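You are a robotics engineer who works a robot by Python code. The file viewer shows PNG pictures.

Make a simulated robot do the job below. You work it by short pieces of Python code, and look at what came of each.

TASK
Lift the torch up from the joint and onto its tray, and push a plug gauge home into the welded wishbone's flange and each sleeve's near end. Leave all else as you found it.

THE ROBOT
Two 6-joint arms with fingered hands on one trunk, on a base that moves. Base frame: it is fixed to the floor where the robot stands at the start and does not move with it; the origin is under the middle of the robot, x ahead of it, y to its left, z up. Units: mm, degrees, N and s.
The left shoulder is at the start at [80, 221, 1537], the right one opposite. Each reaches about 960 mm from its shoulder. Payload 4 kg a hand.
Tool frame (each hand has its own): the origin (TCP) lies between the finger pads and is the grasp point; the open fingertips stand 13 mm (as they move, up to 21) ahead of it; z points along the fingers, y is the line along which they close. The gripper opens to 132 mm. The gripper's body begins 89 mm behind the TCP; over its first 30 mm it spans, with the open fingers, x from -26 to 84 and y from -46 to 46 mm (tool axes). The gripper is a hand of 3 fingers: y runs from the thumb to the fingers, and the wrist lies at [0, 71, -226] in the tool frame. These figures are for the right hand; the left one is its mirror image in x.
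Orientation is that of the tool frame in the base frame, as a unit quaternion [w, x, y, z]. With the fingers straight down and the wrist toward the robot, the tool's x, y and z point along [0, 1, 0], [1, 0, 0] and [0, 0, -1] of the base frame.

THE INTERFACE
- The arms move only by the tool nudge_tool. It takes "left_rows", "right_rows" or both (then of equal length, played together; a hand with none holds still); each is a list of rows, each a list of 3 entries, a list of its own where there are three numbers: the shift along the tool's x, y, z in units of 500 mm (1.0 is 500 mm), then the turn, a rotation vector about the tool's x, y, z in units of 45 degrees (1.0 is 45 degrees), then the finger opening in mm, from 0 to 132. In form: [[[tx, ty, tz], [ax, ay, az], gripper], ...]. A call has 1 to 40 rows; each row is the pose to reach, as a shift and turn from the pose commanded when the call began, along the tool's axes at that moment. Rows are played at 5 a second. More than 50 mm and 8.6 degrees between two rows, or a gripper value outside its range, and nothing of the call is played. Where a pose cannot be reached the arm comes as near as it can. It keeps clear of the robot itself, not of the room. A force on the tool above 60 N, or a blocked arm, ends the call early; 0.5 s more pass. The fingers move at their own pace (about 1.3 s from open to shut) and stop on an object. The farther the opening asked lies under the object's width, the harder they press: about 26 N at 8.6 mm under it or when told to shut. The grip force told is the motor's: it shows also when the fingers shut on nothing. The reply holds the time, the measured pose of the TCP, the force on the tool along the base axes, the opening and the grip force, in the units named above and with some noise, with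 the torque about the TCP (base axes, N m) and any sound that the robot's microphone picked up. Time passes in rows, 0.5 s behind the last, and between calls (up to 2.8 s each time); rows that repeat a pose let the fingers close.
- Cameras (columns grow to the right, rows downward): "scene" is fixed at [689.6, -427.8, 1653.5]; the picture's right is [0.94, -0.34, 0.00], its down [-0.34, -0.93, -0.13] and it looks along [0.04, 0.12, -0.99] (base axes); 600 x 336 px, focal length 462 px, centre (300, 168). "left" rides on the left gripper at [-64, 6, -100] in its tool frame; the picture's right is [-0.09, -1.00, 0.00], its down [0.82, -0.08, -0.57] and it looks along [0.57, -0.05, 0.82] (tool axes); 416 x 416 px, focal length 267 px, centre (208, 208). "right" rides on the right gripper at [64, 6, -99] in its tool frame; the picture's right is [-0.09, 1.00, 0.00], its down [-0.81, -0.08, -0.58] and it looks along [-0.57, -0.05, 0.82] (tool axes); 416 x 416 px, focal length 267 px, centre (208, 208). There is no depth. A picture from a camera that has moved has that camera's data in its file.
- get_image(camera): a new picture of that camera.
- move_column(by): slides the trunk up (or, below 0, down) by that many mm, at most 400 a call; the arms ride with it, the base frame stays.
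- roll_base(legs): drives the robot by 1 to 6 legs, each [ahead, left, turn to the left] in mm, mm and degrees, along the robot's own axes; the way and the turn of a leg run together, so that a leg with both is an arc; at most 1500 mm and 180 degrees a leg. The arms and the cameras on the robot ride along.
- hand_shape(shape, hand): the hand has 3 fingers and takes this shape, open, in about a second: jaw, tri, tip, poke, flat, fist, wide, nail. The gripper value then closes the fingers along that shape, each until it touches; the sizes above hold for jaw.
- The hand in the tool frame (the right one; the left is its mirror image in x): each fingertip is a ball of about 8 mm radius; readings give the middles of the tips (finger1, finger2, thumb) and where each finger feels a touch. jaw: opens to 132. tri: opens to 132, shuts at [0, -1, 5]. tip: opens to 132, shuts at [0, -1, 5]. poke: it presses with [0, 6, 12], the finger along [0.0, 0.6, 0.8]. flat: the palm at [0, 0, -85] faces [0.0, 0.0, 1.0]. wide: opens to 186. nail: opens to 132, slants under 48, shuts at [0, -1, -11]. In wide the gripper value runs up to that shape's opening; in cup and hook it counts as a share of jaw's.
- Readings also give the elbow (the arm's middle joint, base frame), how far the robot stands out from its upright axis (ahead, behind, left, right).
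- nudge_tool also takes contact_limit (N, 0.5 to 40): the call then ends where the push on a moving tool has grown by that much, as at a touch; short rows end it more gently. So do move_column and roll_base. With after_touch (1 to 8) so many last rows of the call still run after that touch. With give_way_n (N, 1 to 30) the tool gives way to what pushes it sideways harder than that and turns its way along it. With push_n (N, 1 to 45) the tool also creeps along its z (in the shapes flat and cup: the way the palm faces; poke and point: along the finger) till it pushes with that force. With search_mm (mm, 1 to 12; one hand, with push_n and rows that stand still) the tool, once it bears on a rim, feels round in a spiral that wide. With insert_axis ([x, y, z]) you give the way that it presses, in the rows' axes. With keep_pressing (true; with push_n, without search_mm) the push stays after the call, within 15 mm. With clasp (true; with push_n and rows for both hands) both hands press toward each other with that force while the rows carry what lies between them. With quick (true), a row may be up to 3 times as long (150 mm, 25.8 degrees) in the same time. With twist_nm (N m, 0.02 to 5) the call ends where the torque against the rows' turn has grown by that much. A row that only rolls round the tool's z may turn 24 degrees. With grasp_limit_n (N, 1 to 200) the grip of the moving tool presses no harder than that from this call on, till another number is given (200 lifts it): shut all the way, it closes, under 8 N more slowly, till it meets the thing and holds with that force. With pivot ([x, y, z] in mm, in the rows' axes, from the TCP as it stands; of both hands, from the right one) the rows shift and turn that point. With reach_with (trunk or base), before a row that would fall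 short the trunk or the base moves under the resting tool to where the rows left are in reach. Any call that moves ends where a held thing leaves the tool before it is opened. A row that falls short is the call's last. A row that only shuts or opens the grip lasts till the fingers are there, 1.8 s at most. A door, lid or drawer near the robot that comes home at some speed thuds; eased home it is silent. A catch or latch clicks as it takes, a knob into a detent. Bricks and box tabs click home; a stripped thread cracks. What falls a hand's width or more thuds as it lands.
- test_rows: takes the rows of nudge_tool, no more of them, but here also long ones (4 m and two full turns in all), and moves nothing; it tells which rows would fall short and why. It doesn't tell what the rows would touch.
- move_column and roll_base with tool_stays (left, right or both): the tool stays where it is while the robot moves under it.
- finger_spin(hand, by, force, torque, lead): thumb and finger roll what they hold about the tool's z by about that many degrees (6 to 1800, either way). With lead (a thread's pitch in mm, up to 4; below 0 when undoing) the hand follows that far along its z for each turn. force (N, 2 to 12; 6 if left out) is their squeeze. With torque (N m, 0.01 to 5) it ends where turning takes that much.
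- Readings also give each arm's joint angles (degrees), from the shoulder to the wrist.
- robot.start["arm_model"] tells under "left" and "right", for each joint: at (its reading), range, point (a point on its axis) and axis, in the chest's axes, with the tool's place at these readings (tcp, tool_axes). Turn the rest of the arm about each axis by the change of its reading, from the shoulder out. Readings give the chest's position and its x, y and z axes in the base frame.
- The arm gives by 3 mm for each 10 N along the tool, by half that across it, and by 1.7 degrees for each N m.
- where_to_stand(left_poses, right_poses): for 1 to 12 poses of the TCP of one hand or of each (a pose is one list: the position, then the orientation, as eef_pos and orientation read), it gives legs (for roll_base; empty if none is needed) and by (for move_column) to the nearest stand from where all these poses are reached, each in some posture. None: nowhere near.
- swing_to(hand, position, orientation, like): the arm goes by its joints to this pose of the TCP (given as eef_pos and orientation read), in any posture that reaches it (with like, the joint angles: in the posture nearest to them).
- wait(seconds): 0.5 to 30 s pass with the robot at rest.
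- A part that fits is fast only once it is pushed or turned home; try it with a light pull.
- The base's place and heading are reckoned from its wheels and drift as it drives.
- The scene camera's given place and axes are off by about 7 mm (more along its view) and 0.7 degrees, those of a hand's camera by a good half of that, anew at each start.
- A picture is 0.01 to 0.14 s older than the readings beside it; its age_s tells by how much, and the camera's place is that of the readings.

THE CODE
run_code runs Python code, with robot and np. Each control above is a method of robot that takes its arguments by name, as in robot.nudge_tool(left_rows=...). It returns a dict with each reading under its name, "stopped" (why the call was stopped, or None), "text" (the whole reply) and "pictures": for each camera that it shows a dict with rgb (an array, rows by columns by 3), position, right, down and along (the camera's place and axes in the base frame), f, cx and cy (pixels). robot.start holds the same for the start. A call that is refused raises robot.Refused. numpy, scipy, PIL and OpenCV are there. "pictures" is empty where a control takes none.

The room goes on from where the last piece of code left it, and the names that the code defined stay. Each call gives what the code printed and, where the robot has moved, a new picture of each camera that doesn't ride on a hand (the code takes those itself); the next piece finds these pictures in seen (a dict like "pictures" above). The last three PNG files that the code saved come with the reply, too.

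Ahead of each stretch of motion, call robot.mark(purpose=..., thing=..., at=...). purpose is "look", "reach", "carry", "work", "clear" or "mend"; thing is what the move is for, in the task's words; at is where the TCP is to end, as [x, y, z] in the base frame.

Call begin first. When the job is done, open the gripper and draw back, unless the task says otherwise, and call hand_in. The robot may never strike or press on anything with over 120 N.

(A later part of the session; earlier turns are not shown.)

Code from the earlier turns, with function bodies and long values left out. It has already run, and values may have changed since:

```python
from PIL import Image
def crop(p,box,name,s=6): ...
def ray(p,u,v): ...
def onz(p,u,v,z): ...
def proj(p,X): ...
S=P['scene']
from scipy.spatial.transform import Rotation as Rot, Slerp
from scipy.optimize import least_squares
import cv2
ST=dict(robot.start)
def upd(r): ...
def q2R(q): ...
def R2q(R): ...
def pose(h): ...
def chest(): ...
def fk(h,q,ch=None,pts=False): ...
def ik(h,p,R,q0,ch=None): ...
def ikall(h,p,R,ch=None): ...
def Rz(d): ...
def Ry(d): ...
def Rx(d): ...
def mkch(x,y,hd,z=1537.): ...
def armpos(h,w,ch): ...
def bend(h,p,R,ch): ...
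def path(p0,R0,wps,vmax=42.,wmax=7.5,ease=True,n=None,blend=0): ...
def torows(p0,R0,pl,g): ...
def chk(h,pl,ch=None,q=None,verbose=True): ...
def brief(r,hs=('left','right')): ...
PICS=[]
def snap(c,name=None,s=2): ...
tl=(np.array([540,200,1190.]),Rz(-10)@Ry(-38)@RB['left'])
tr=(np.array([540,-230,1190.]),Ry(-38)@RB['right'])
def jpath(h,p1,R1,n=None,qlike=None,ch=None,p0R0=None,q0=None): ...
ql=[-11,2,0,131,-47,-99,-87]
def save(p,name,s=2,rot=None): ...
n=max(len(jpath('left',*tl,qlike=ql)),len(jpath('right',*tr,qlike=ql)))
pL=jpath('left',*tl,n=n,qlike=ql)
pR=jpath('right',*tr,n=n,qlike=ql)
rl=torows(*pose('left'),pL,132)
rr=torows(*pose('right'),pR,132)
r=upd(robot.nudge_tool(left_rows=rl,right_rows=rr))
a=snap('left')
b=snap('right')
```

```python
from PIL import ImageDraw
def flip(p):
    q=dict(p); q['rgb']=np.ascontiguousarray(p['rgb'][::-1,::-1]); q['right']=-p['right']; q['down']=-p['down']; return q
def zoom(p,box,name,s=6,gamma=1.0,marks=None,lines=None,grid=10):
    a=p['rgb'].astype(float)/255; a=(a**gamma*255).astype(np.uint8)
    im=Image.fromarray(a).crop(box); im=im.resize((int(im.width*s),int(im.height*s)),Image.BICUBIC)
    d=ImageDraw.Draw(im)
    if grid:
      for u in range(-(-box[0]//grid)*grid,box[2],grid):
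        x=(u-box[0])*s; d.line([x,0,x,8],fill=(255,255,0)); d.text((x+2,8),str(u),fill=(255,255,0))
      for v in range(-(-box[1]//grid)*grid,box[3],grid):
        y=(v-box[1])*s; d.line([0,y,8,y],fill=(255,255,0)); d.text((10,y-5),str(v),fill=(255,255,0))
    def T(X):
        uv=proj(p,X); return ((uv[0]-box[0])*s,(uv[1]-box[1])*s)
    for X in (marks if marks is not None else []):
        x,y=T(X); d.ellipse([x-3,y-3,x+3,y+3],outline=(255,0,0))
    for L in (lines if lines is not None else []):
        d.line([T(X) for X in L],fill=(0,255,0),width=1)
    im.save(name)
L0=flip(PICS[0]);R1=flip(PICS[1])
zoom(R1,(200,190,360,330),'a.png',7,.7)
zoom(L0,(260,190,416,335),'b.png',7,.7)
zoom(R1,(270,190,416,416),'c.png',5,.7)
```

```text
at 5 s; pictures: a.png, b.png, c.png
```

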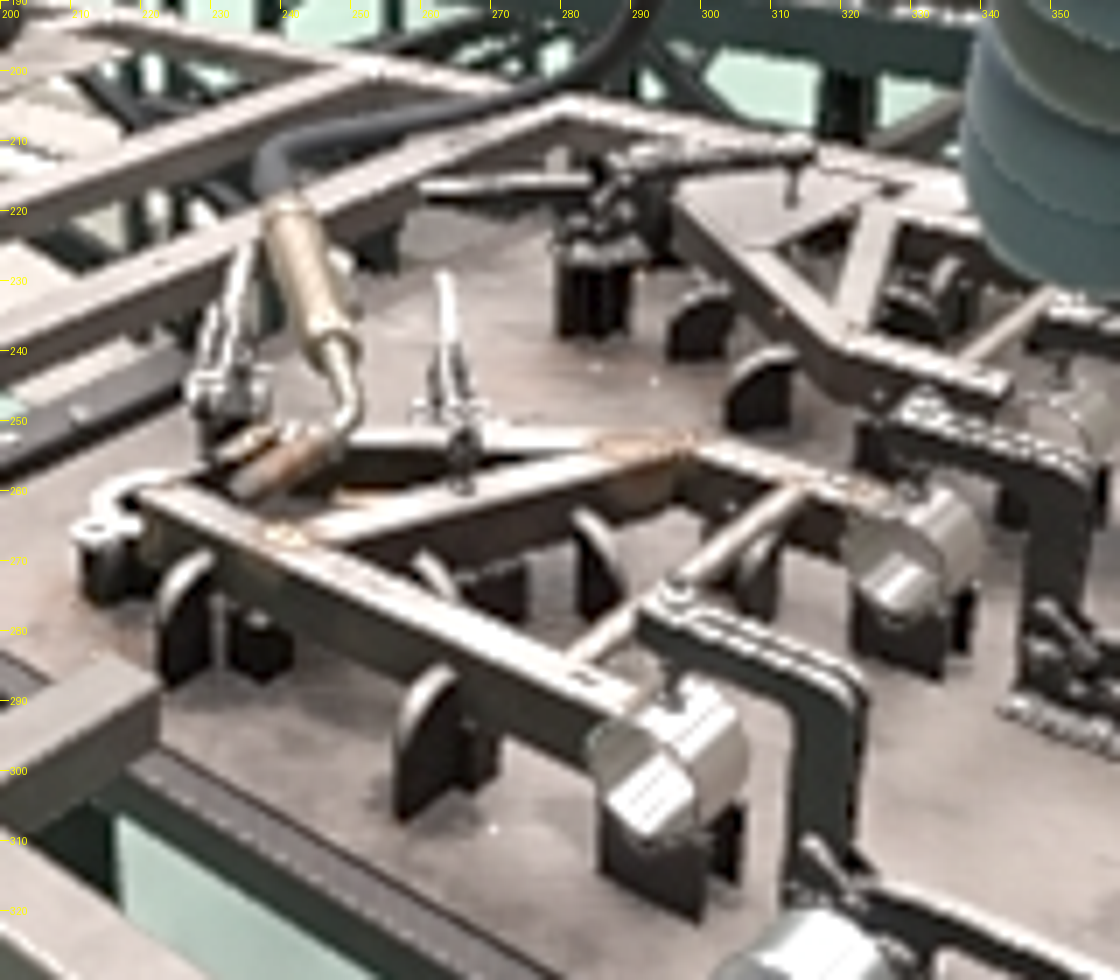

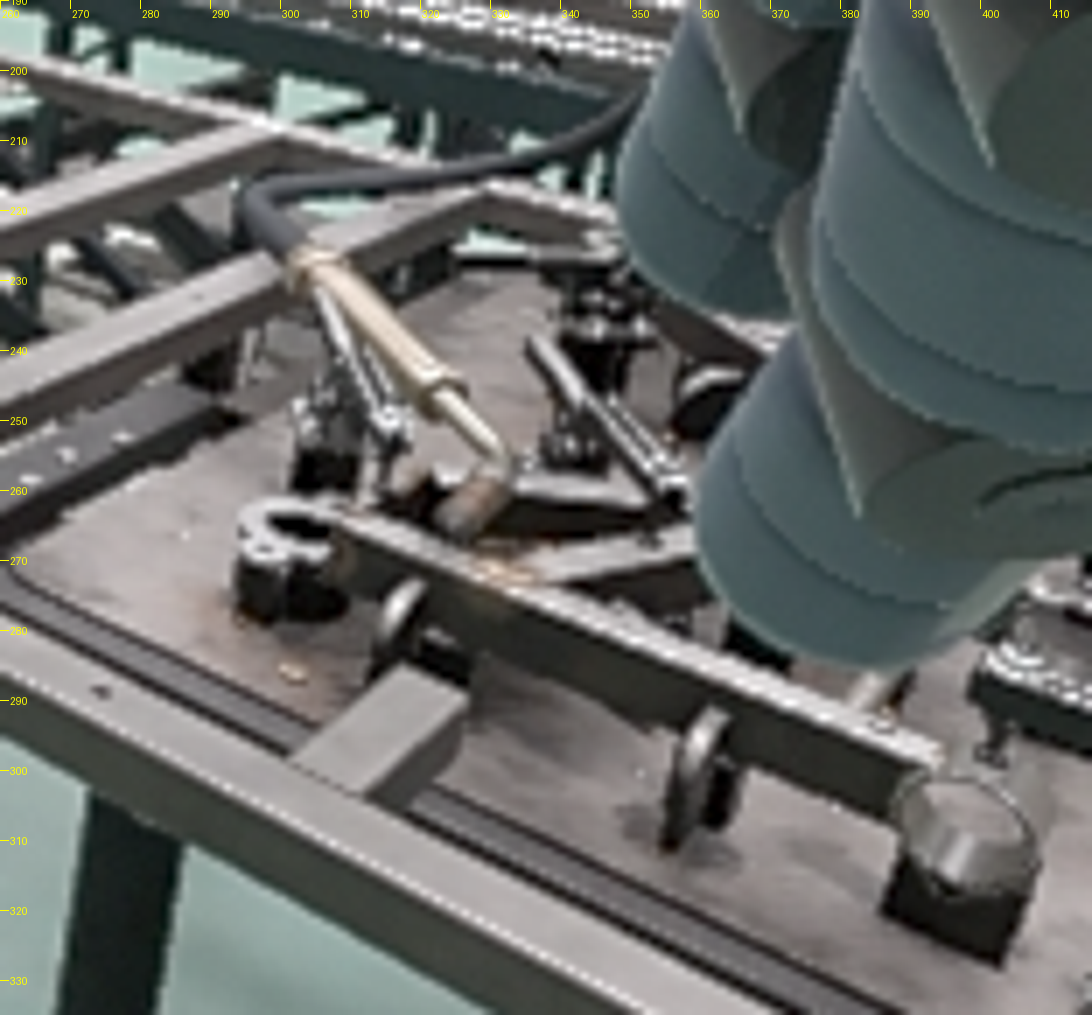

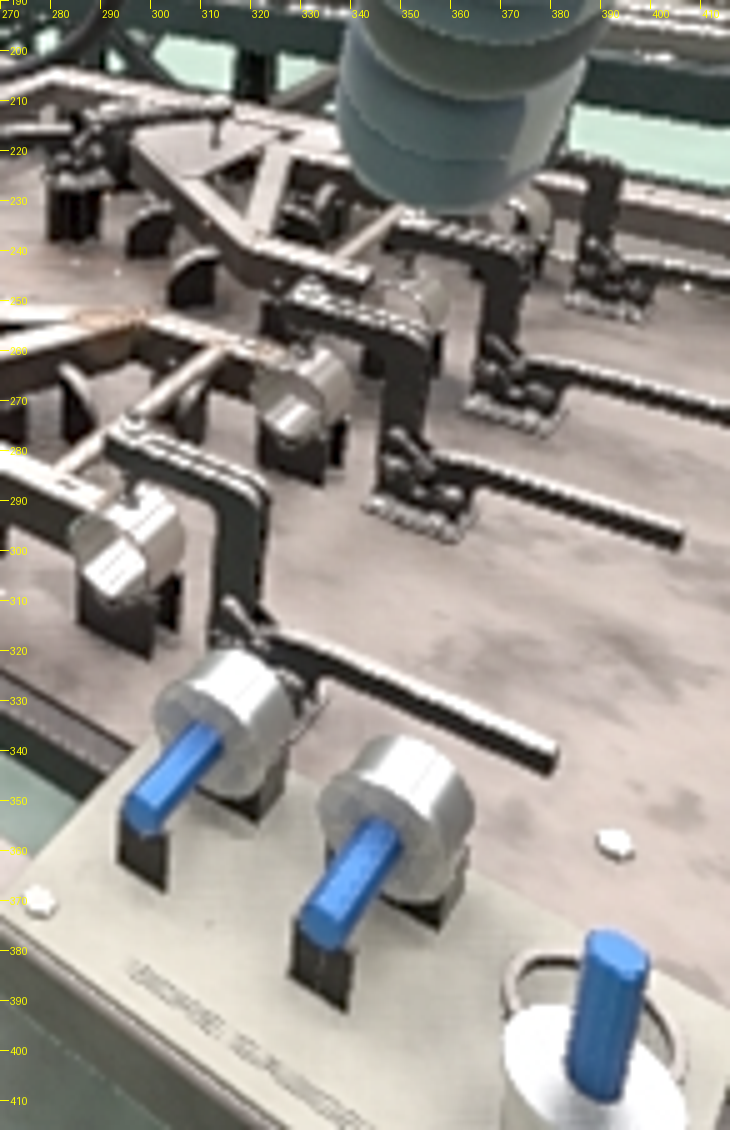

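```python
def tri(*obs):
    A=np.zeros((3,3));b=np.zeros(3);rs=[]
    for p,u,v in obs:
        o,d=ray(p,u,v); M=np.eye(3)-np.outer(d,d); A+=M;b+=M@o; rs.append((o,M))
    X=np.linalg.solve(A,b); return X,np.array([np.linalg.norm(M@(X-o)) for o,M in rs])
HD=-50.9
def toT(X): return Rz(HD).T@np.array(X,float)   # n,u,z
def frT(X): return Rz(HD)@np.array(X,float)
F={
'railhole':[(S,388.5,134.5),(R1,251.2,352),(L0,395.5,352)],
'railhole2':[(R1,166.3,291),(L0,274.3,288.7)],
'bolt1':[(S,368.8,163.9),(R1,278,370.3)],
'platebolt':[(S,447.5,297.8),(R1,393,358.7)],
'platebolt2':[(S,542,59.8),(L0,301.7,286)],
'flangehole':[(S,580,44.3),(R1,213,265.3),(L0,297.5,268.3)],
'nozzletip':[(S,578,78.5),(R1,234.5,260),(L0,324,265.5)],
'weld':[(S,570.3,94),(R1,240,266.5),(L0,331.5,272)],
'sleeve1':[(S,501.5,180.5),(R1,291.7,301.5),(L0,398,309.8)],
'handle_back':[(R1,240.5,220),(L0,304,227.5)],
'handle_front':[(R1,247.5,239.5),(L0,323.5,247)],
'bend':[(R1,249.8,249),(L0,332,256.5)],
'cable1':[(R1,238.5,211.5),(L0,296.5,217.5)],
'gaugeUp':[(S,344.2,259),(R1,393.5,380.5)],
'g1end':[(S,382.8,182),(R1,298.8,353)],
'g2end':[(S,363,215.3),(R1,335,375.5)],
'clampTop':[(S,530.5,183),(R1,296.5,275),(L0,405,284)],
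}
for k,o in F.items():
    X,e=tri(*o); print(k,X.round(),toT(X).round(),e.round(1))
```

```text
railhole [ 911. -323.  730.] [825. 504. 730.] [17.2  8.4 10. ]
railhole2 [1184. -116.  722.] [837. 846. 722.] [2.8 2.8]
bolt1 [ 857. -364.  735.] [823. 436. 735.] [12.1 12.1]
platebolt [ 924. -678.  656.] [1109.  290.  656.] [12.3 12.3]
platebolt2 [1311. -269.  659.] [1036.  848.  659.] [15.8 15.8]
flangehole [1377. -277.  699.] [1083.  894.  699.] [19.2  7.5 13.1]
nozzletip [1309. -350.  749.] [1097.  795.  749.] [17.8 10.4 10.9]
weld [1291. -371.  731.] [1102.  768.  731.] [17.4  6.4 12.5]
sleeve1 [1096. -489.  711.] [1071.  542.  711.] [19.6  8.1 13.6]
handle_back [1713. -461.  749.] [1438. 1039.  749.] [7. 7.]
handle_front [1480. -447.  743.] [1280.  866.  743.] [5.8 5.8]
bend [1390. -437.  742.] [1215.  803.  742.] [5.7 5.7]
cable1 [1846. -475.  756.] [1533. 1133.  756.] [3.3 3.3]
gaugeUp [ 738. -511.  827.] [862. 250. 827.] [10.2 10.2]
g1end [ 863. -409.  769.] [861. 412. 769.] [12.4 12.4]
g2end [ 804. -454.  771.] [859. 337. 771.] [12. 12.]
clampTop [1112. -506.  792.] [1094.  543.  792.] [16.8  8.1  9.9]
at 5 s; pictures: none, as the robot has not moved
```

```python
print('foot',toT(onz(R1,214,383,10)).round(),toT(onz(L0,268,381,10)).round(),toT(onz(S,478,102,10)).round())
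def leg_to(x,y,hd):
    x0,y0,h0=ST['robot x, y, heading']; d=Rz(h0).T@np.array([x-x0,y-y0,0]); th=hd-h0
    k=1 if abs(th)<1e-3 else np.radians(th/2)/np.sin(np.radians(th/2))
    v=k*Rz(-th/2)@d; return [float(v[0]),float(v[1]),float(th)]
T=frT([180,680,0]); leg=leg_to(T[0],T[1],HD); print(T,leg)
robot.mark(purpose='reach',thing='torch',at=frT([720,880,1190]).round().tolist())
r=upd(robot.roll_base(legs=[leg])); brief(r)
a=snap('left');b=snap('right'); save(a,'left.png',2.5,180); save(b,'right.png',2.5,180)
```

```text
foot [1111.  950.   10.] [1108.  943.   10.] [1088.  995.   10.]
[641.233 289.171   0.   ] [469.96058244872455, 555.0015954335596, -51.0]
t 10.0 stopped: None
left [1141.4, 13.4, 1190.2] [0.163, 0.819, -0.471, 0.283] F [-0.9, -0.4, 0.4] T [-0.02, -0.02, 0.03] w 131.9 0.1 q [-12.0, 0.1, 0.0, 132.9, -41.4, -94.8, -91.9]
right [814.2, -259.8, 1191.1] [0.294, 0.399, 0.857, -0.139] F [-0.5, -0.1, 0.1] T [0.0, 0.0, 0.0] w 132.1 0.1 q [-11.7, 1.6, 0.0, 131.5, -47.5, -99.6, -87.2]
base [642.8, 298.1, -50.0] chest [643.6, 296.0, 1537.2]
  > cut short: leg 1
pic 2 left [1079.7  107.1 1229.3] [ 0.526 -0.799 -0.291]
pic 3 right [ 747.1 -170.6 1229.8] [ 0.573 -0.766 -0.292]
at 10 s; pictures: scene, left.png, right.png
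```

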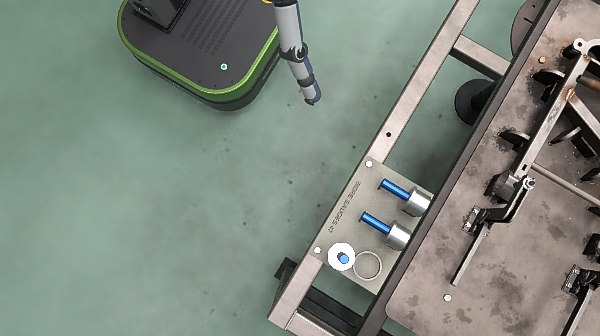

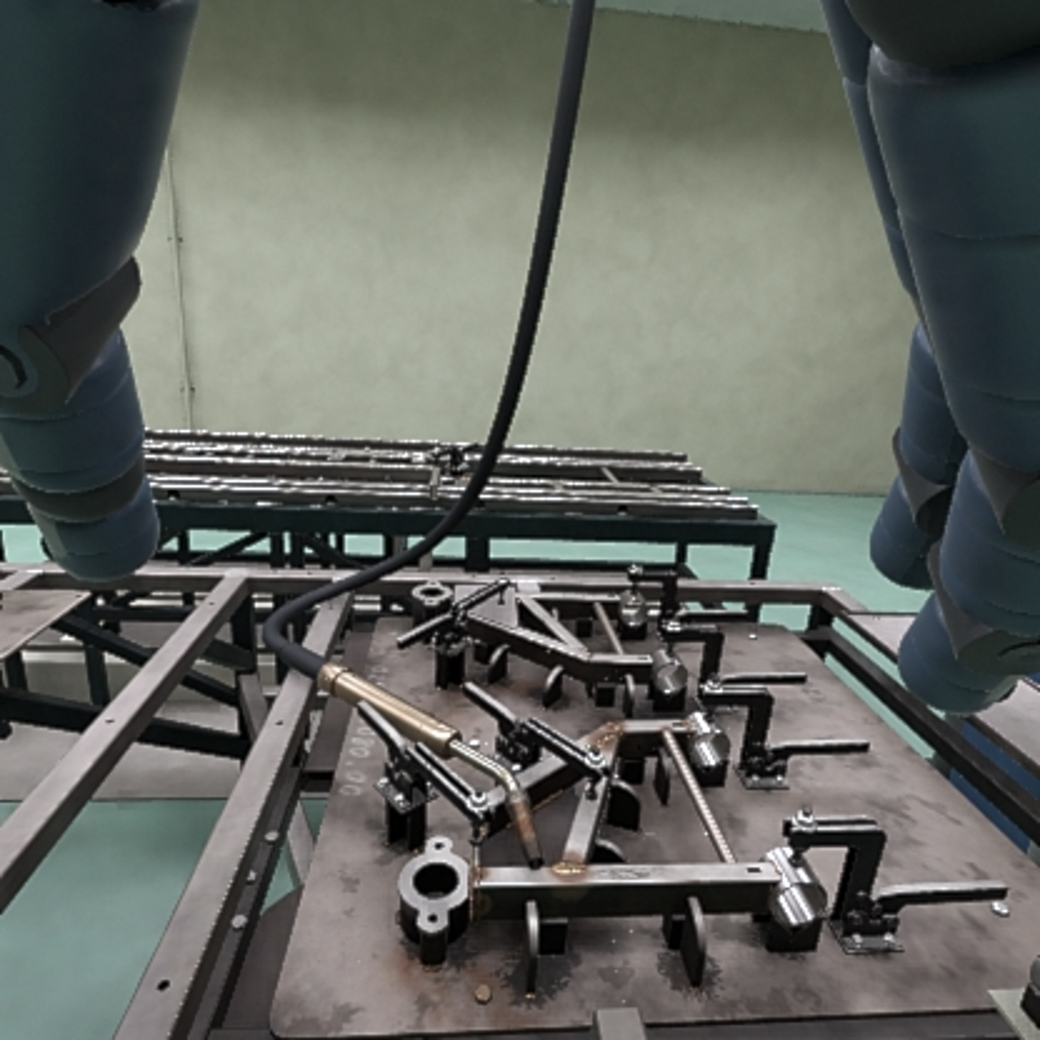

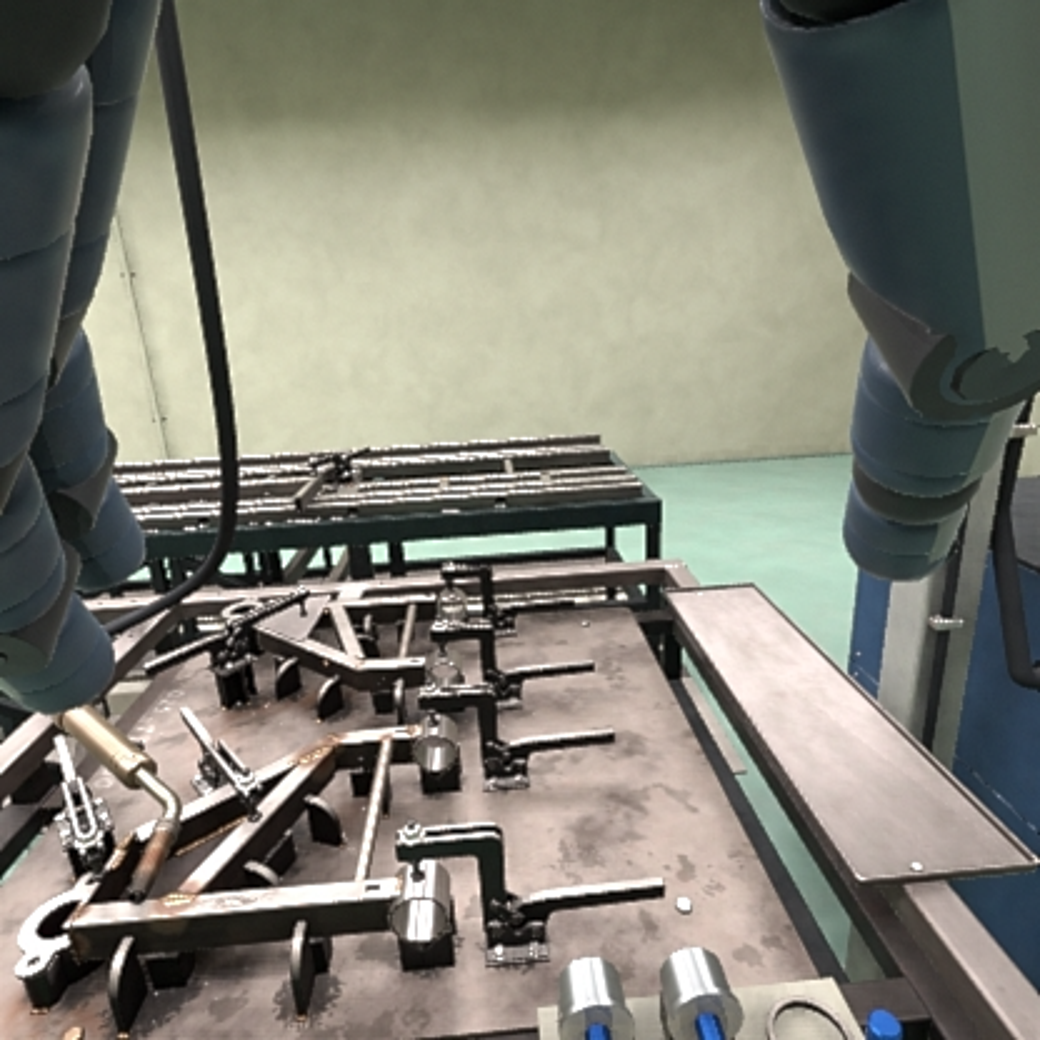

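```python
print(r['text'])
L2=flip(PICS[2]);R3=flip(PICS[3])
zoom(L2,(100,230,260,400),'a.png',7,.7)
zoom(R3,(0,250,130,416),'b.png',7,.8)
zoom(R3,(250,210,416,416),'c.png',5,.9)
```

```text
t: 10.0
left_eef_pos: [1141.4, 13.4, 1190.2]
left_orientation: [0.163, 0.819, -0.471, 0.283]
left_force: [-0.9, -0.4, 0.4]
left_ft_torque: [-0.02, -0.02, 0.03]
left_width: 131.9
left_grip_force: 0.1
left_shape: jaw
left_fingertips: [[-11.5, 73.6, 5.3], [12.5, 73.7, 4.6], [-0.4, -75.1, 3.8]]
left_joint angles: [-12.0, 0.1, 0.0, 132.9, -41.4, -94.8, -91.9]
left_elbow: [883.3, 346.6, 1163.7]
right_eef_pos: [814.2, -259.8, 1191.1]
right_orientation: [0.294, 0.399, 0.857, -0.139]
right_force: [-0.5, -0.1, 0.1]
right_ft_torque: [0.0, 0.0, 0.0]
right_width: 132.1
right_grip_force: 0.1
right_shape: jaw
right_fingertips: [[12.3, 73.2, 5.4], [-12.0, 74.0, 5.1], [0.3, -75.1, 4.1]]
right_joint angles: [-11.7, 1.6, 0.0, 131.5, -47.5, -99.6, -87.2]
right_elbow: [560.9, 65.6, 1161.7]
trunk travel left (down, up): [-790.0, 50.0]
robot x, y, heading: [642.8, 298.1, -50.0]
stands out: [567.0, 290.0, 306.0, 313.0]
chest position: [643.6, 296.0, 1537.2]
chest axes: [[0.6427, -0.7661, -0.0013], [0.7661, 0.6427, 0.0002], [0.0007, -0.0011, 1.0]]
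cut short: leg 1
at 10 s; pictures: a.png, b.png, c.png
```

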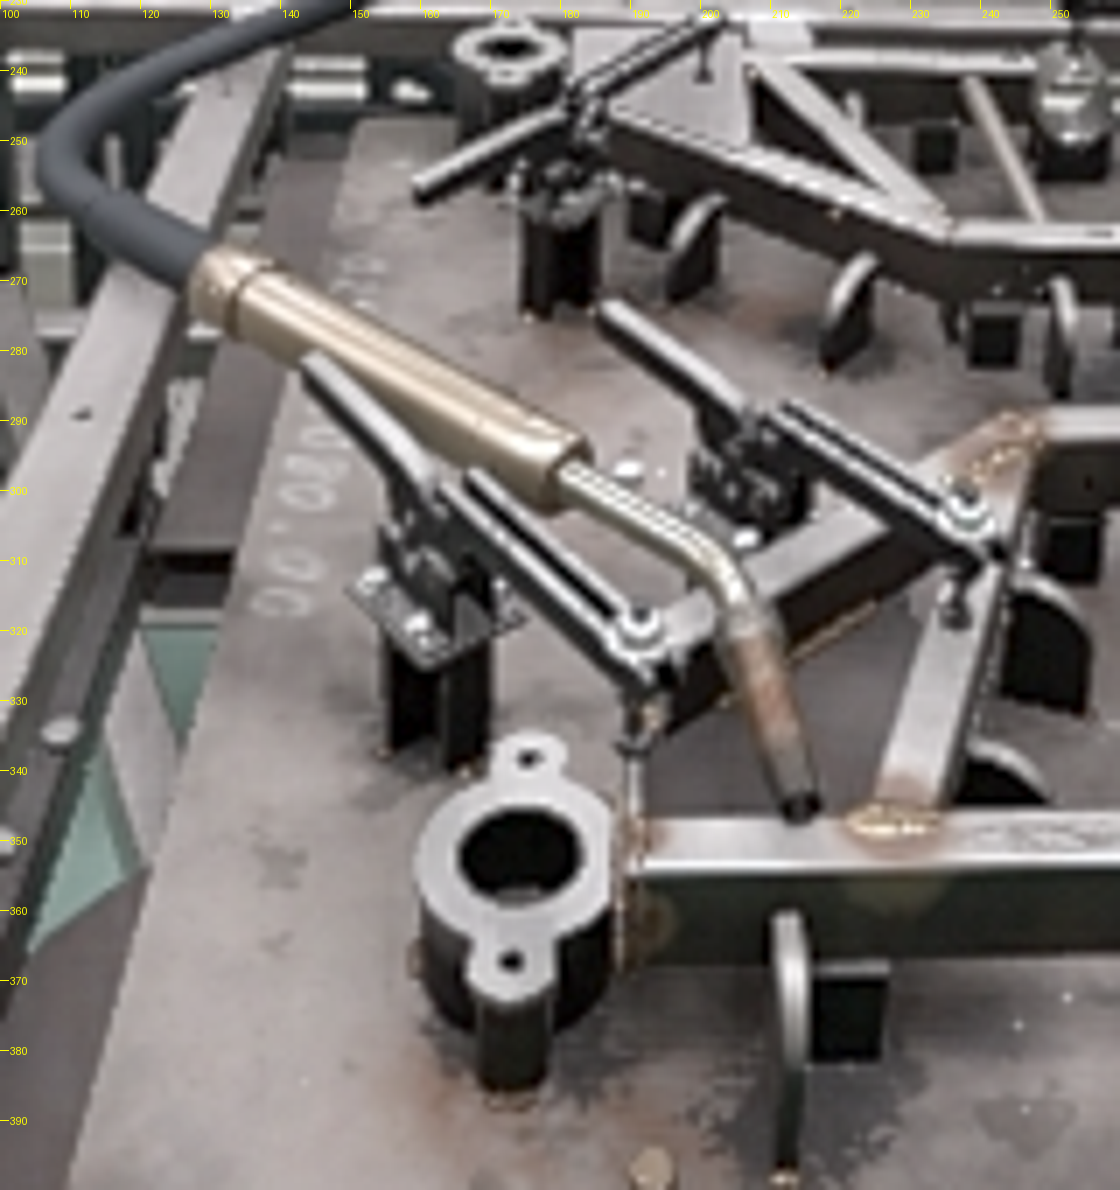

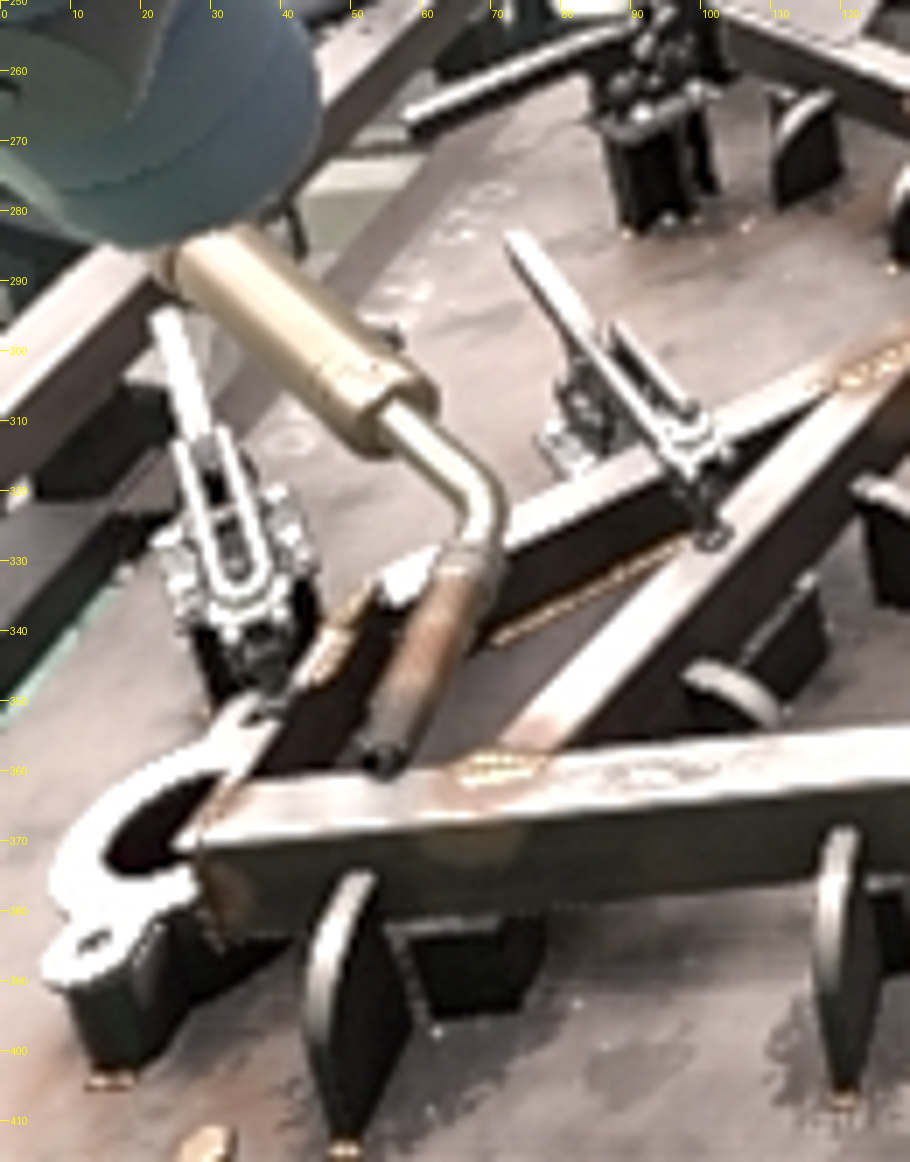

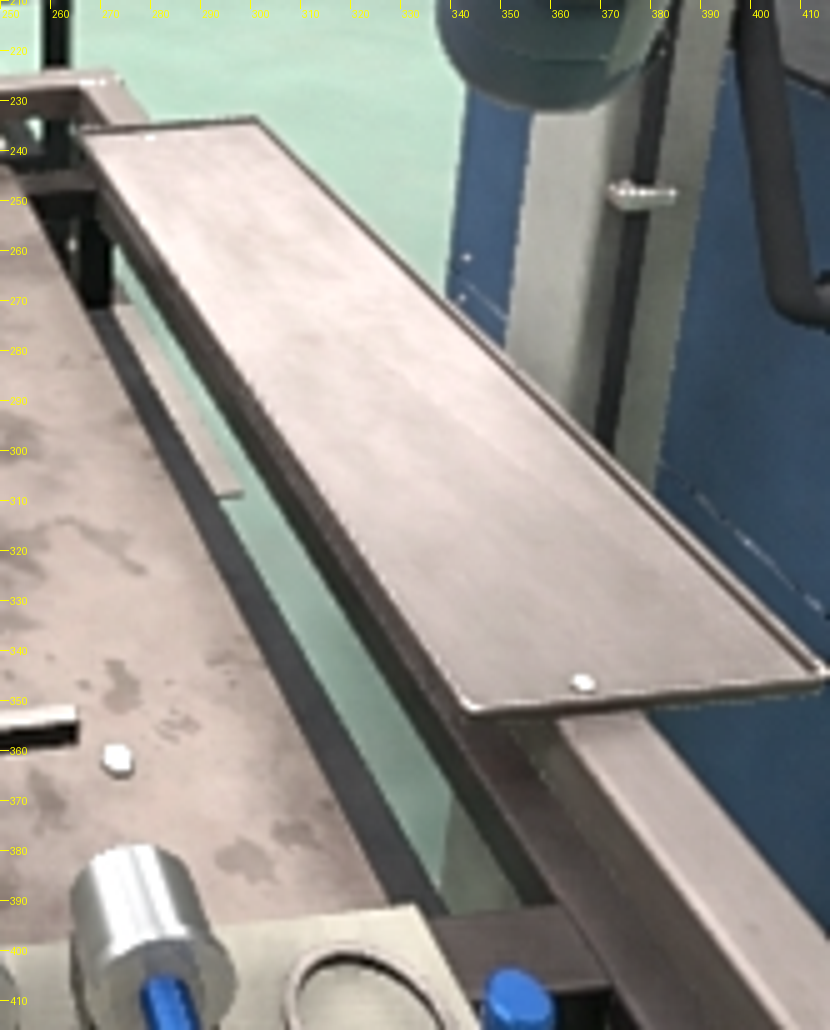

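```python
zoom(L2,(250,260,416,416),'a.png',7,.7)
zoom(R3,(130,260,290,416),'b.png',7,.9)
zoom(L0,(250,280,416,416),'c.png',6,.8)
```

```text
at 10 s; pictures: a.png, b.png, c.png
```

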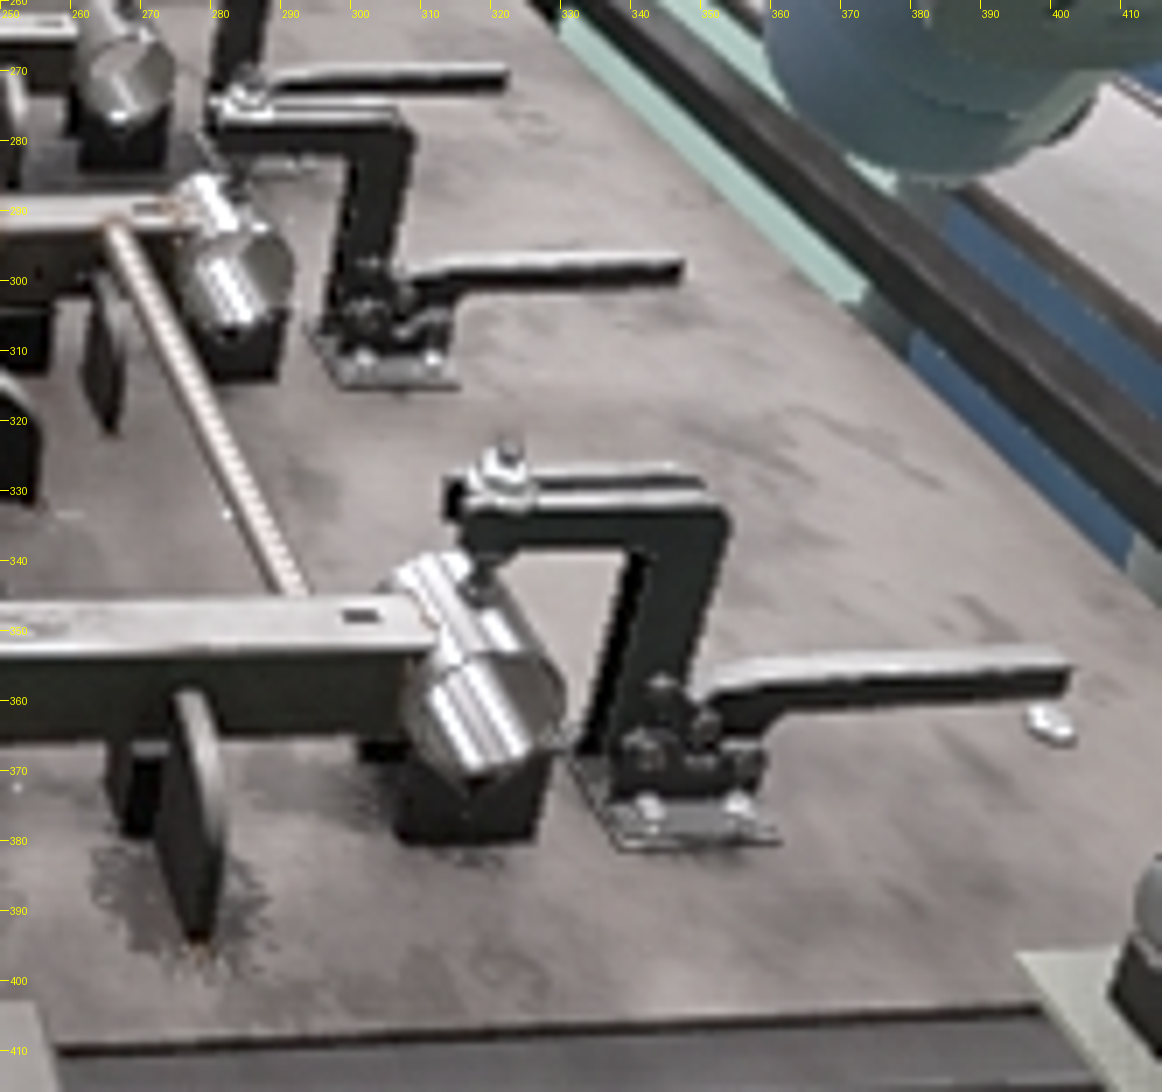

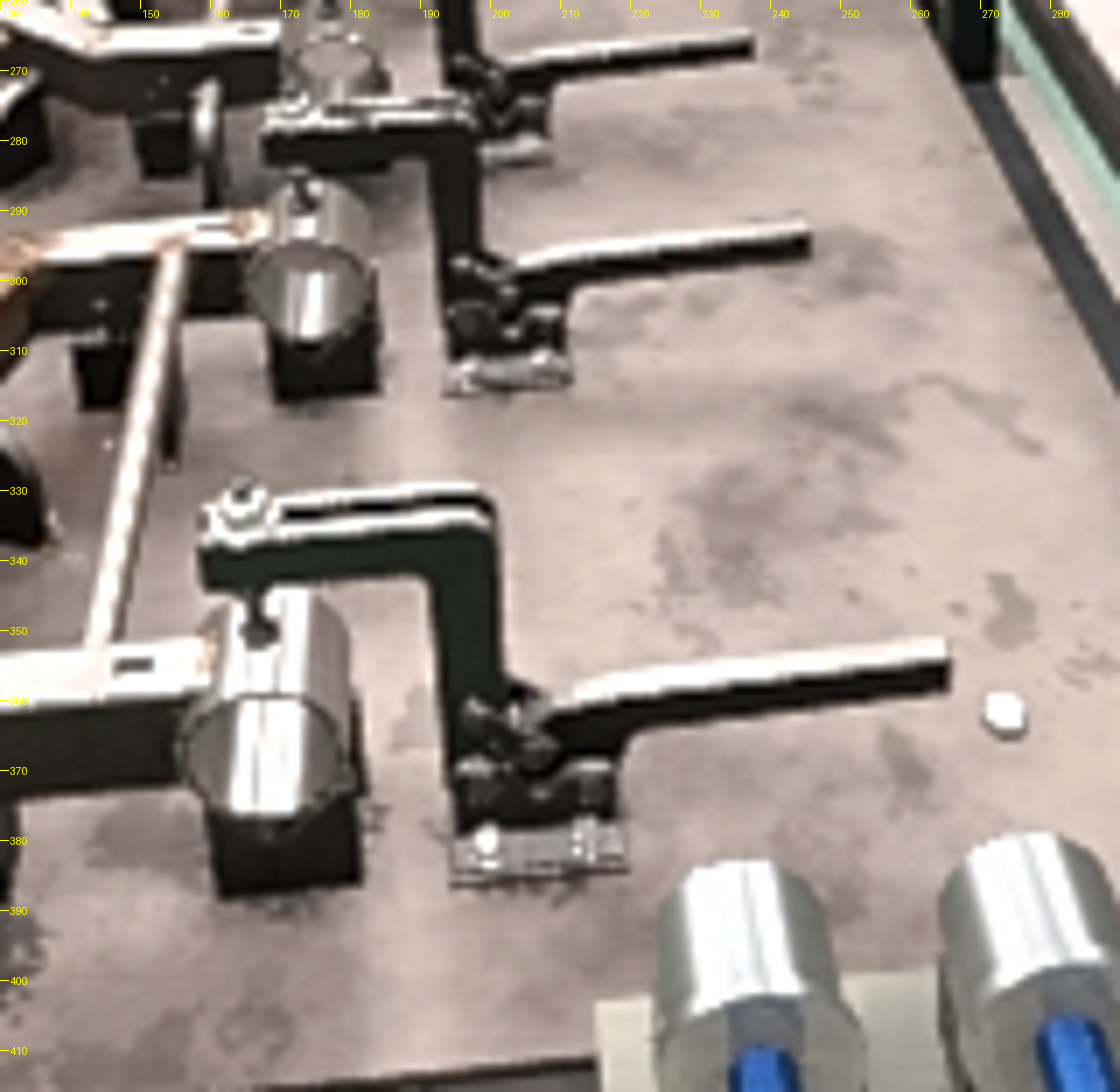

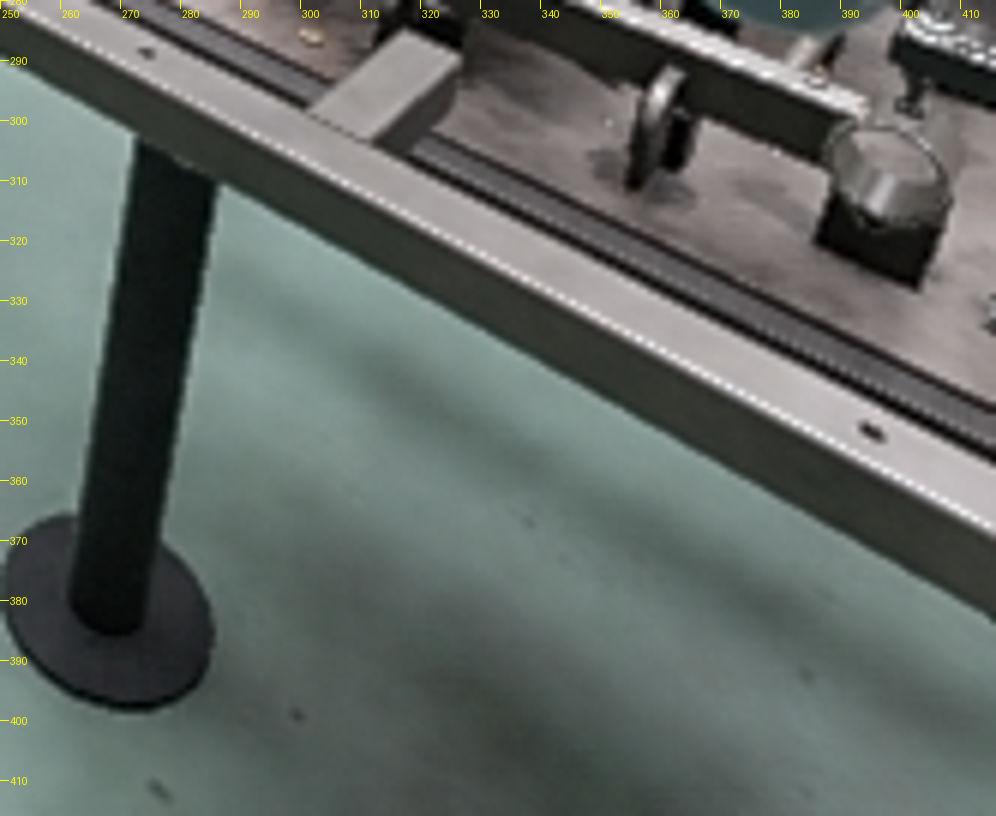

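```python
S['cam']='scene'
VIEWS={'S':(S,'scene',-1),'L0':(L0,'left',0),'R1':(R1,'right',0),'L2':(L2,'left',1),'R3':(R3,'right',1)}
FLIP={'S':False,'L0':True,'R1':True,'L2':True,'R3':True}
OBS={
'railhole':dict(S=(388.5,134.5),R1=(251.2,352),L0=(395.3,351.7)),
'railhole2':dict(R1=(166.3,291),L0=(274.3,288.7)),
'bolt1':dict(S=(368.8,163.9),R1=(278,370.3)),
'boltA':dict(S=(447.5,297.8),R1=(393,358.7),R3=(273.4,361.7),L2=(400,363.2)),
'boltB':dict(S=(542,59.8),L0=(301.7,286),L2=(193,396.8),R3=(30,413.3)),
'fh_near':dict(S=(580,44.3),R1=(213,265.3),L0=(297.5,268.3),L2=(173,367.3),R3=(13.5,384.7)),
'fh_far':dict(L2=(175.5,338.3),R3=(37,352)),
'slot':dict(S=(524.5,167.2),R1=(283.5,287),L2=(301.5,347.8),R3=(149,354.8)),
'nozzletip':dict(S=(578.7,78.5),R1=(234.5,260),L0=(324.5,265.5),L2=(214.3,344.8),R3=(54.5,358.3)),
'sl1':dict(R1=(291.7,301.5),L0=(398,309.6),L2=(319.2,361.7),R3=(167.7,368.5)),
'sl2':dict(R1=(328,271.3),L2=(284,299.7),R3=(174,302)),
'handle_back':dict(R1=(240.5,220),L0=(304,227.5),L2=(130,270.5)),
'handle_front':dict(R1=(247.7,239.3),L0=(323.5,247),L2=(180.3,297.7),R3=(55.8,309)),
'bend':dict(R1=(249.8,249),L0=(332,256.5),L2=(202.5,310),R3=(68.5,321)),
'cable1':dict(R1=(238.5,212.5),L0=(296,219),L2=(109.5,253)),
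'gaugeUp':dict(S=(344.2,259),R1=(393.5,380.5),R3=(353.5,409)),
'g1end':dict(S=(382.8,182),R1=(298.8,353)),
'g2end':dict(S=(363,215.3),R1=(335,375.5)),
'clampTop':dict(S=(531.5,183.3),R1=(296.3,273.8),L2=(322.8,324.5),R3=(164.5,330)),
'tack1':dict(S=(498.3,133.8),L2=(278.3,395.8),R3=(120.3,407.3),R1=(257.3,307.3),L0=(355.5,311.5)),
'tack2':dict(S=(531.3,76),L2=(212.2,398.3),R3=(49.3,414.2),R1=(223,288.3)),
'lever1':dict(S=(454,285.5),R1=(380.7,340),L2=(402.7,354),R3=(265.3,352.8)),
'lever2':dict(R1=(406.5,296),L2=(347.5,297.2),R3=(245.7,292.8)),
'cbolt':dict(S=(468,225),L2=(355.5,375),R3=(213.8,379.7)),
'levL':dict(L2=(144.5,282),R3=(23.5,295),R1=(235,226)),
'levM':dict(L2=(186.8,274.3),R3=(73.3,284),R1=(263.2,229.5),L0=(336.5,239)),
'spinL':dict(L2=(191.5,317),R3=(35.5,338)),
'spinM':dict(L2=(238,301),R3=(98.3,309)),
'gplate':dict(S=(433.8,194.6),L2=(395,396),R3=(215,403)),
'gplate2':dict(S=(376.5,295),R3=(333,391)),
}
NST=2
def camof(v,th):
    p,c,s=VIEWS[v]; M=np.array([p['right'],p['down'],p['along']]).T; o=np.array(p['position'],float)
    U,_,Vt=np.linalg.svd(M); M=U@Vt
    Fm=np.diag([-1,-1,1.]) if FLIP[v] else np.eye(3)
    M0=M@Fm; d=th[c]
    o=o+M0@d[:3]; M0=M0@Rot.from_rotvec(np.radians(d[3:6])).as_matrix()
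    if v in th:
        e=th[v]; o=o+e[:3]; M0=Rot.from_rotvec(np.radians(e[3:])).as_matrix()@M0
    if s>=0 and ('st%d'%s) in th:
        e=th['st%d'%s]; c0=STAND[s]; o=Rz(e[2])@(o-c0)+c0+[e[0],e[1],0]; M0=Rz(e[2])@M0
    if s==-1 and 'st0' in th:
        e=th['st0']; c0=STAND[0]; o=Rz(e[2])@(o-c0)+c0+[e[0],e[1],0]; M0=Rz(e[2])@M0
    M=M0@Fm
    q=dict(p); q.update(position=o,right=M[:,0],down=M[:,1],along=M[:,2]); return q
STAND={0:np.array([0,0,0.]),1:np.array([642.8,298.1,0])}
def BA(ref,extra=None,verbose=True,sig=.5):
    global TH,X3,CV
    pri={'scene':np.r_[5,5,9,.5,.5,.5],'left':np.r_[3,3,3,.3,.3,.3],'right':np.r_[3,3,3,.3,.3,.3]}
    for s in STAND:
        if s!=ref: pri['st%d'%s]=np.r_[12,12,1.]
    for v in VIEWS:
        if v!='S': pri[v]=np.r_[.5,.5,.5,.12,.12,.12]
    keys=list(pri); names=[k for k in OBS if len(OBS[k])>1]
    th0={k:(TH[k] if 'TH' in globals() and k in TH else np.zeros(len(pri[k]))) for k in keys}
    cv={v:camof(v,th0) for v in VIEWS}
    x0=np.r_[np.concatenate([th0[k] for k in keys]),np.concatenate([tri(*[(cv[v],*uv) for v,uv in OBS[n].items()])[0] for n in names])]
    def unp(x):
        th={};i=0
        for k in keys: th[k]=x[i:i+len(pri[k])]; i+=len(pri[k])
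        return th,dict(zip(names,x[i:].reshape(-1,3)))
    def f(x):
        th,X=unp(x); cv={v:camof(v,th) for v in VIEWS}
        r=[th[k]/pri[k] for k in keys]
        for n in names:
            for v,uv in OBS[n].items():
                e=(proj(cv[v],X[n])-uv)/sig; m=np.linalg.norm(e); r.append(e/np.sqrt(1+m/2.5))
        if extra: r+=extra(th,X,cv)
        return np.concatenate(r)
    s=least_squares(f,x0,x_scale='jac',max_nfev=25)
    TH,X3=unp(s.x); CV={v:camof(v,TH) for v in VIEWS}
    if verbose:
        for k in keys:
            if k not in VIEWS: print(k,TH[k].round(2))
        for n in names: print('%-13s'%n,toT(X3[n]).round(1),{v:round(float(np.linalg.norm(proj(CV[v],X3[n])-uv)),1) for v,uv in OBS[n].items()})
import time; t=time.time(); BA(1); print(time.time()-t)
```

```text
scene [-2.1   7.08  1.82 -1.    0.03  0.22]
left [ 1.19 -1.27  1.05 -0.27  0.25 -0.06]
right [ 0.43  2.28  0.26  0.3  -0.01  0.04]
st0 [14.93 -4.41  0.89]
railhole      [839.5 523.1 720.3] {'S': 0.1, 'R1': 0.2, 'L0': 0.3}
railhole2     [839.2 875.1 718.3] {'R1': 0.1, 'L0': 0.1}
bolt1         [835.8 448.3 727.6] {'S': 0.0, 'R1': 0.0}
boltA         [1130.5  305.   643.8] {'S': 0.1, 'R1': 0.1, 'R3': 0.2, 'L2': 0.1}
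boltB         [1053.2  871.4  645. ] {'S': 0.6, 'L0': 0.7, 'L2': 0.1, 'R3': 0.9}
fh_near       [1093.1  919.9  687.9] {'S': 0.4, 'R1': 0.5, 'L0': 0.5, 'L2': 0.3, 'R3': 0.5}
fh_far        [1185.8  916.9  685.7] {'L2': 0.3, 'R3': 0.3}
slot          [1106.4  608.1  725.3] {'S': 0.1, 'R1': 0.2, 'L2': 0.2, 'R3': 0.1}
nozzletip     [1109.   823.2  736.7] {'S': 0.4, 'R1': 1.4, 'L0': 0.5, 'L2': 0.4, 'R3': 0.3}
sl1           [1088.7  565.9  699.7] {'R1': 0.6, 'L0': 0.5, 'L2': 0.2, 'R3': 0.2}
sl2           [1333.3  566.7  698.7] {'R1': 0.1, 'L2': 0.2, 'R3': 0.2}
handle_back   [1445.6 1084.9  740. ] {'R1': 0.9, 'L0': 0.3, 'L2': 0.9}
handle_front  [1291.7  907.8  736.7] {'R1': 0.5, 'L0': 0.2, 'L2': 0.2, 'R3': 0.1}
bend          [1232.7  844.9  736.6] {'R1': 0.7, 'L0': 1.2, 'L2': 0.4, 'R3': 0.5}
cable1        [1550.3 1185.   743.6] {'R1': 1.1, 'L0': 0.8, 'L2': 1.6}
gaugeUp       [879.9 262.9 820.4] {'S': 0.2, 'R1': 0.4, 'R3': 0.4}
g1end         [874.8 425.3 762. ] {'S': 0.4, 'R1': 0.4}
g2end         [875.1 350.2 762.2] {'S': 0.4, 'R1': 0.3}
clampTop      [1108.3  565.4  790.9] {'S': 0.3, 'R1': 0.8, 'L2': 0.5, 'R3': 0.3}
tack1         [1051.2  672.8  642.6] {'S': 0.2, 'L2': 0.4, 'R3': 0.3, 'R1': 1.1, 'L0': 0.9}
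tack2         [1050.4  827.7  642.5] {'S': 0.2, 'L2': 0.2, 'R3': 0.1, 'R1': 0.7}
lever1        [1109.   332.1  698.5] {'S': 0.7, 'R1': 0.4, 'L2': 0.5, 'R3': 0.2}
lever2        [1351.6  333.6  698. ] {'R1': 0.2, 'L2': 0.3, 'R3': 0.1}
cbolt         [1089.8  461.   651.9] {'S': 0.2, 'L2': 0.6, 'R3': 0.3}
levL          [1335.2 1019.7  762.2] {'L2': 0.3, 'R3': 0.7, 'R1': 0.4}
levM          [1380.5  889.1  762.1] {'L2': 0.1, 'R3': 0.1, 'R1': 0.1, 'L0': 0.5}
spinL         [1145.5  878.2  774.5] {'L2': 3.6, 'R3': 3.0}
spinM         [1213.5  750.9  782.2] {'L2': 0.3, 'R3': 0.3}
gplate        [978.5 464.  725.9] {'S': 0.1, 'L2': 0.1, 'R3': 0.1}
gplate2       [980.4 234.2 725.8] {'S': 0.3, 'R3': 0.2}
4.556895732879639
at 10 s; pictures: none, as the robot has not moved
```

```python
for z in (722,728,735):
    print(z,[toT(onz(CV['R3'],u,v,z)).round() for u,v in [(344.5,352),(415,344),(266,236),(301,233.5),(366.5,346.5),(279.5,237.3)]])
def ortho(c,z,box,res=1.0):
    n0,n1,u0,u1=box
    ns=np.arange(n1,n0,-res); us=np.arange(u1,u0,-res)
    N,U=np.meshgrid(ns,us,indexing='ij'); X=np.stack([N,U,np.full_like(N,z)],-1)@Rz(HD).T-c['position']
    d=X@c['along']; mu=c['cx']+c['f']*(X@c['right'])/d-.5; mv=c['cy']+c['f']*(X@c['down'])/d-.5
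    mu[d<=0]=-99
    im=Image.fromarray(cv2.remap(c['rgb'].astype(np.uint8),mu.astype(np.float32),mv.astype(np.float32),cv2.INTER_CUBIC))
    dr=ImageDraw.Draw(im); g=100 if res>.6 else 20
    for n in range(-(-n0//g)*g,n1,g): y=(n1-n)/res; dr.line([0,y,10,y],fill=(255,255,0)); dr.text((12,y-5),str(n),fill=(255,255,0))
    for u in range(-(-u0//g)*g,u1,g): x=(u1-u)/res; dr.line([x,0,x,10],fill=(255,255,0)); dr.text((x+2,10),str(u),fill=(255,255,0))
    return im
ortho(CV['L2'],740,(1000,1900,600,1400),.8).save('a.png')
ortho(CV['R3'],725,(800,2300,-150,1200),1.3).save('b.png')
# cable: epipolar matching by hand
def cablepts(c,pts): return [ray(c,*p) for p in pts]
zoom(CV['L2'],(90,0,270,280),'c.png',4,.7,grid=20)
```

```text
722 [array([1070.,  161.,  722.]), array([1074.,   -9.,  722.]), array([1737.,  163.,  722.]), array([1737.,   -2.,  722.]), array([1079.,  103.,  722.]), array([1712.,  107.,  722.])]
728 [array([1064.,  164.,  728.]), array([1069.,   -3.,  728.]), array([1724.,  167.,  728.]), array([1724.,    3.,  728.]), array([1074.,  108.,  728.]), array([1699.,  112.,  728.])]
735 [array([1058.,  169.,  735.]), array([1062.,    3.,  735.]), array([1708.,  171.,  735.]), array([1708.,   10.,  735.]), array([1067.,  113.,  735.]), array([1684.,  117.,  735.])]
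at 10 s; pictures: a.png, b.png, c.png
```

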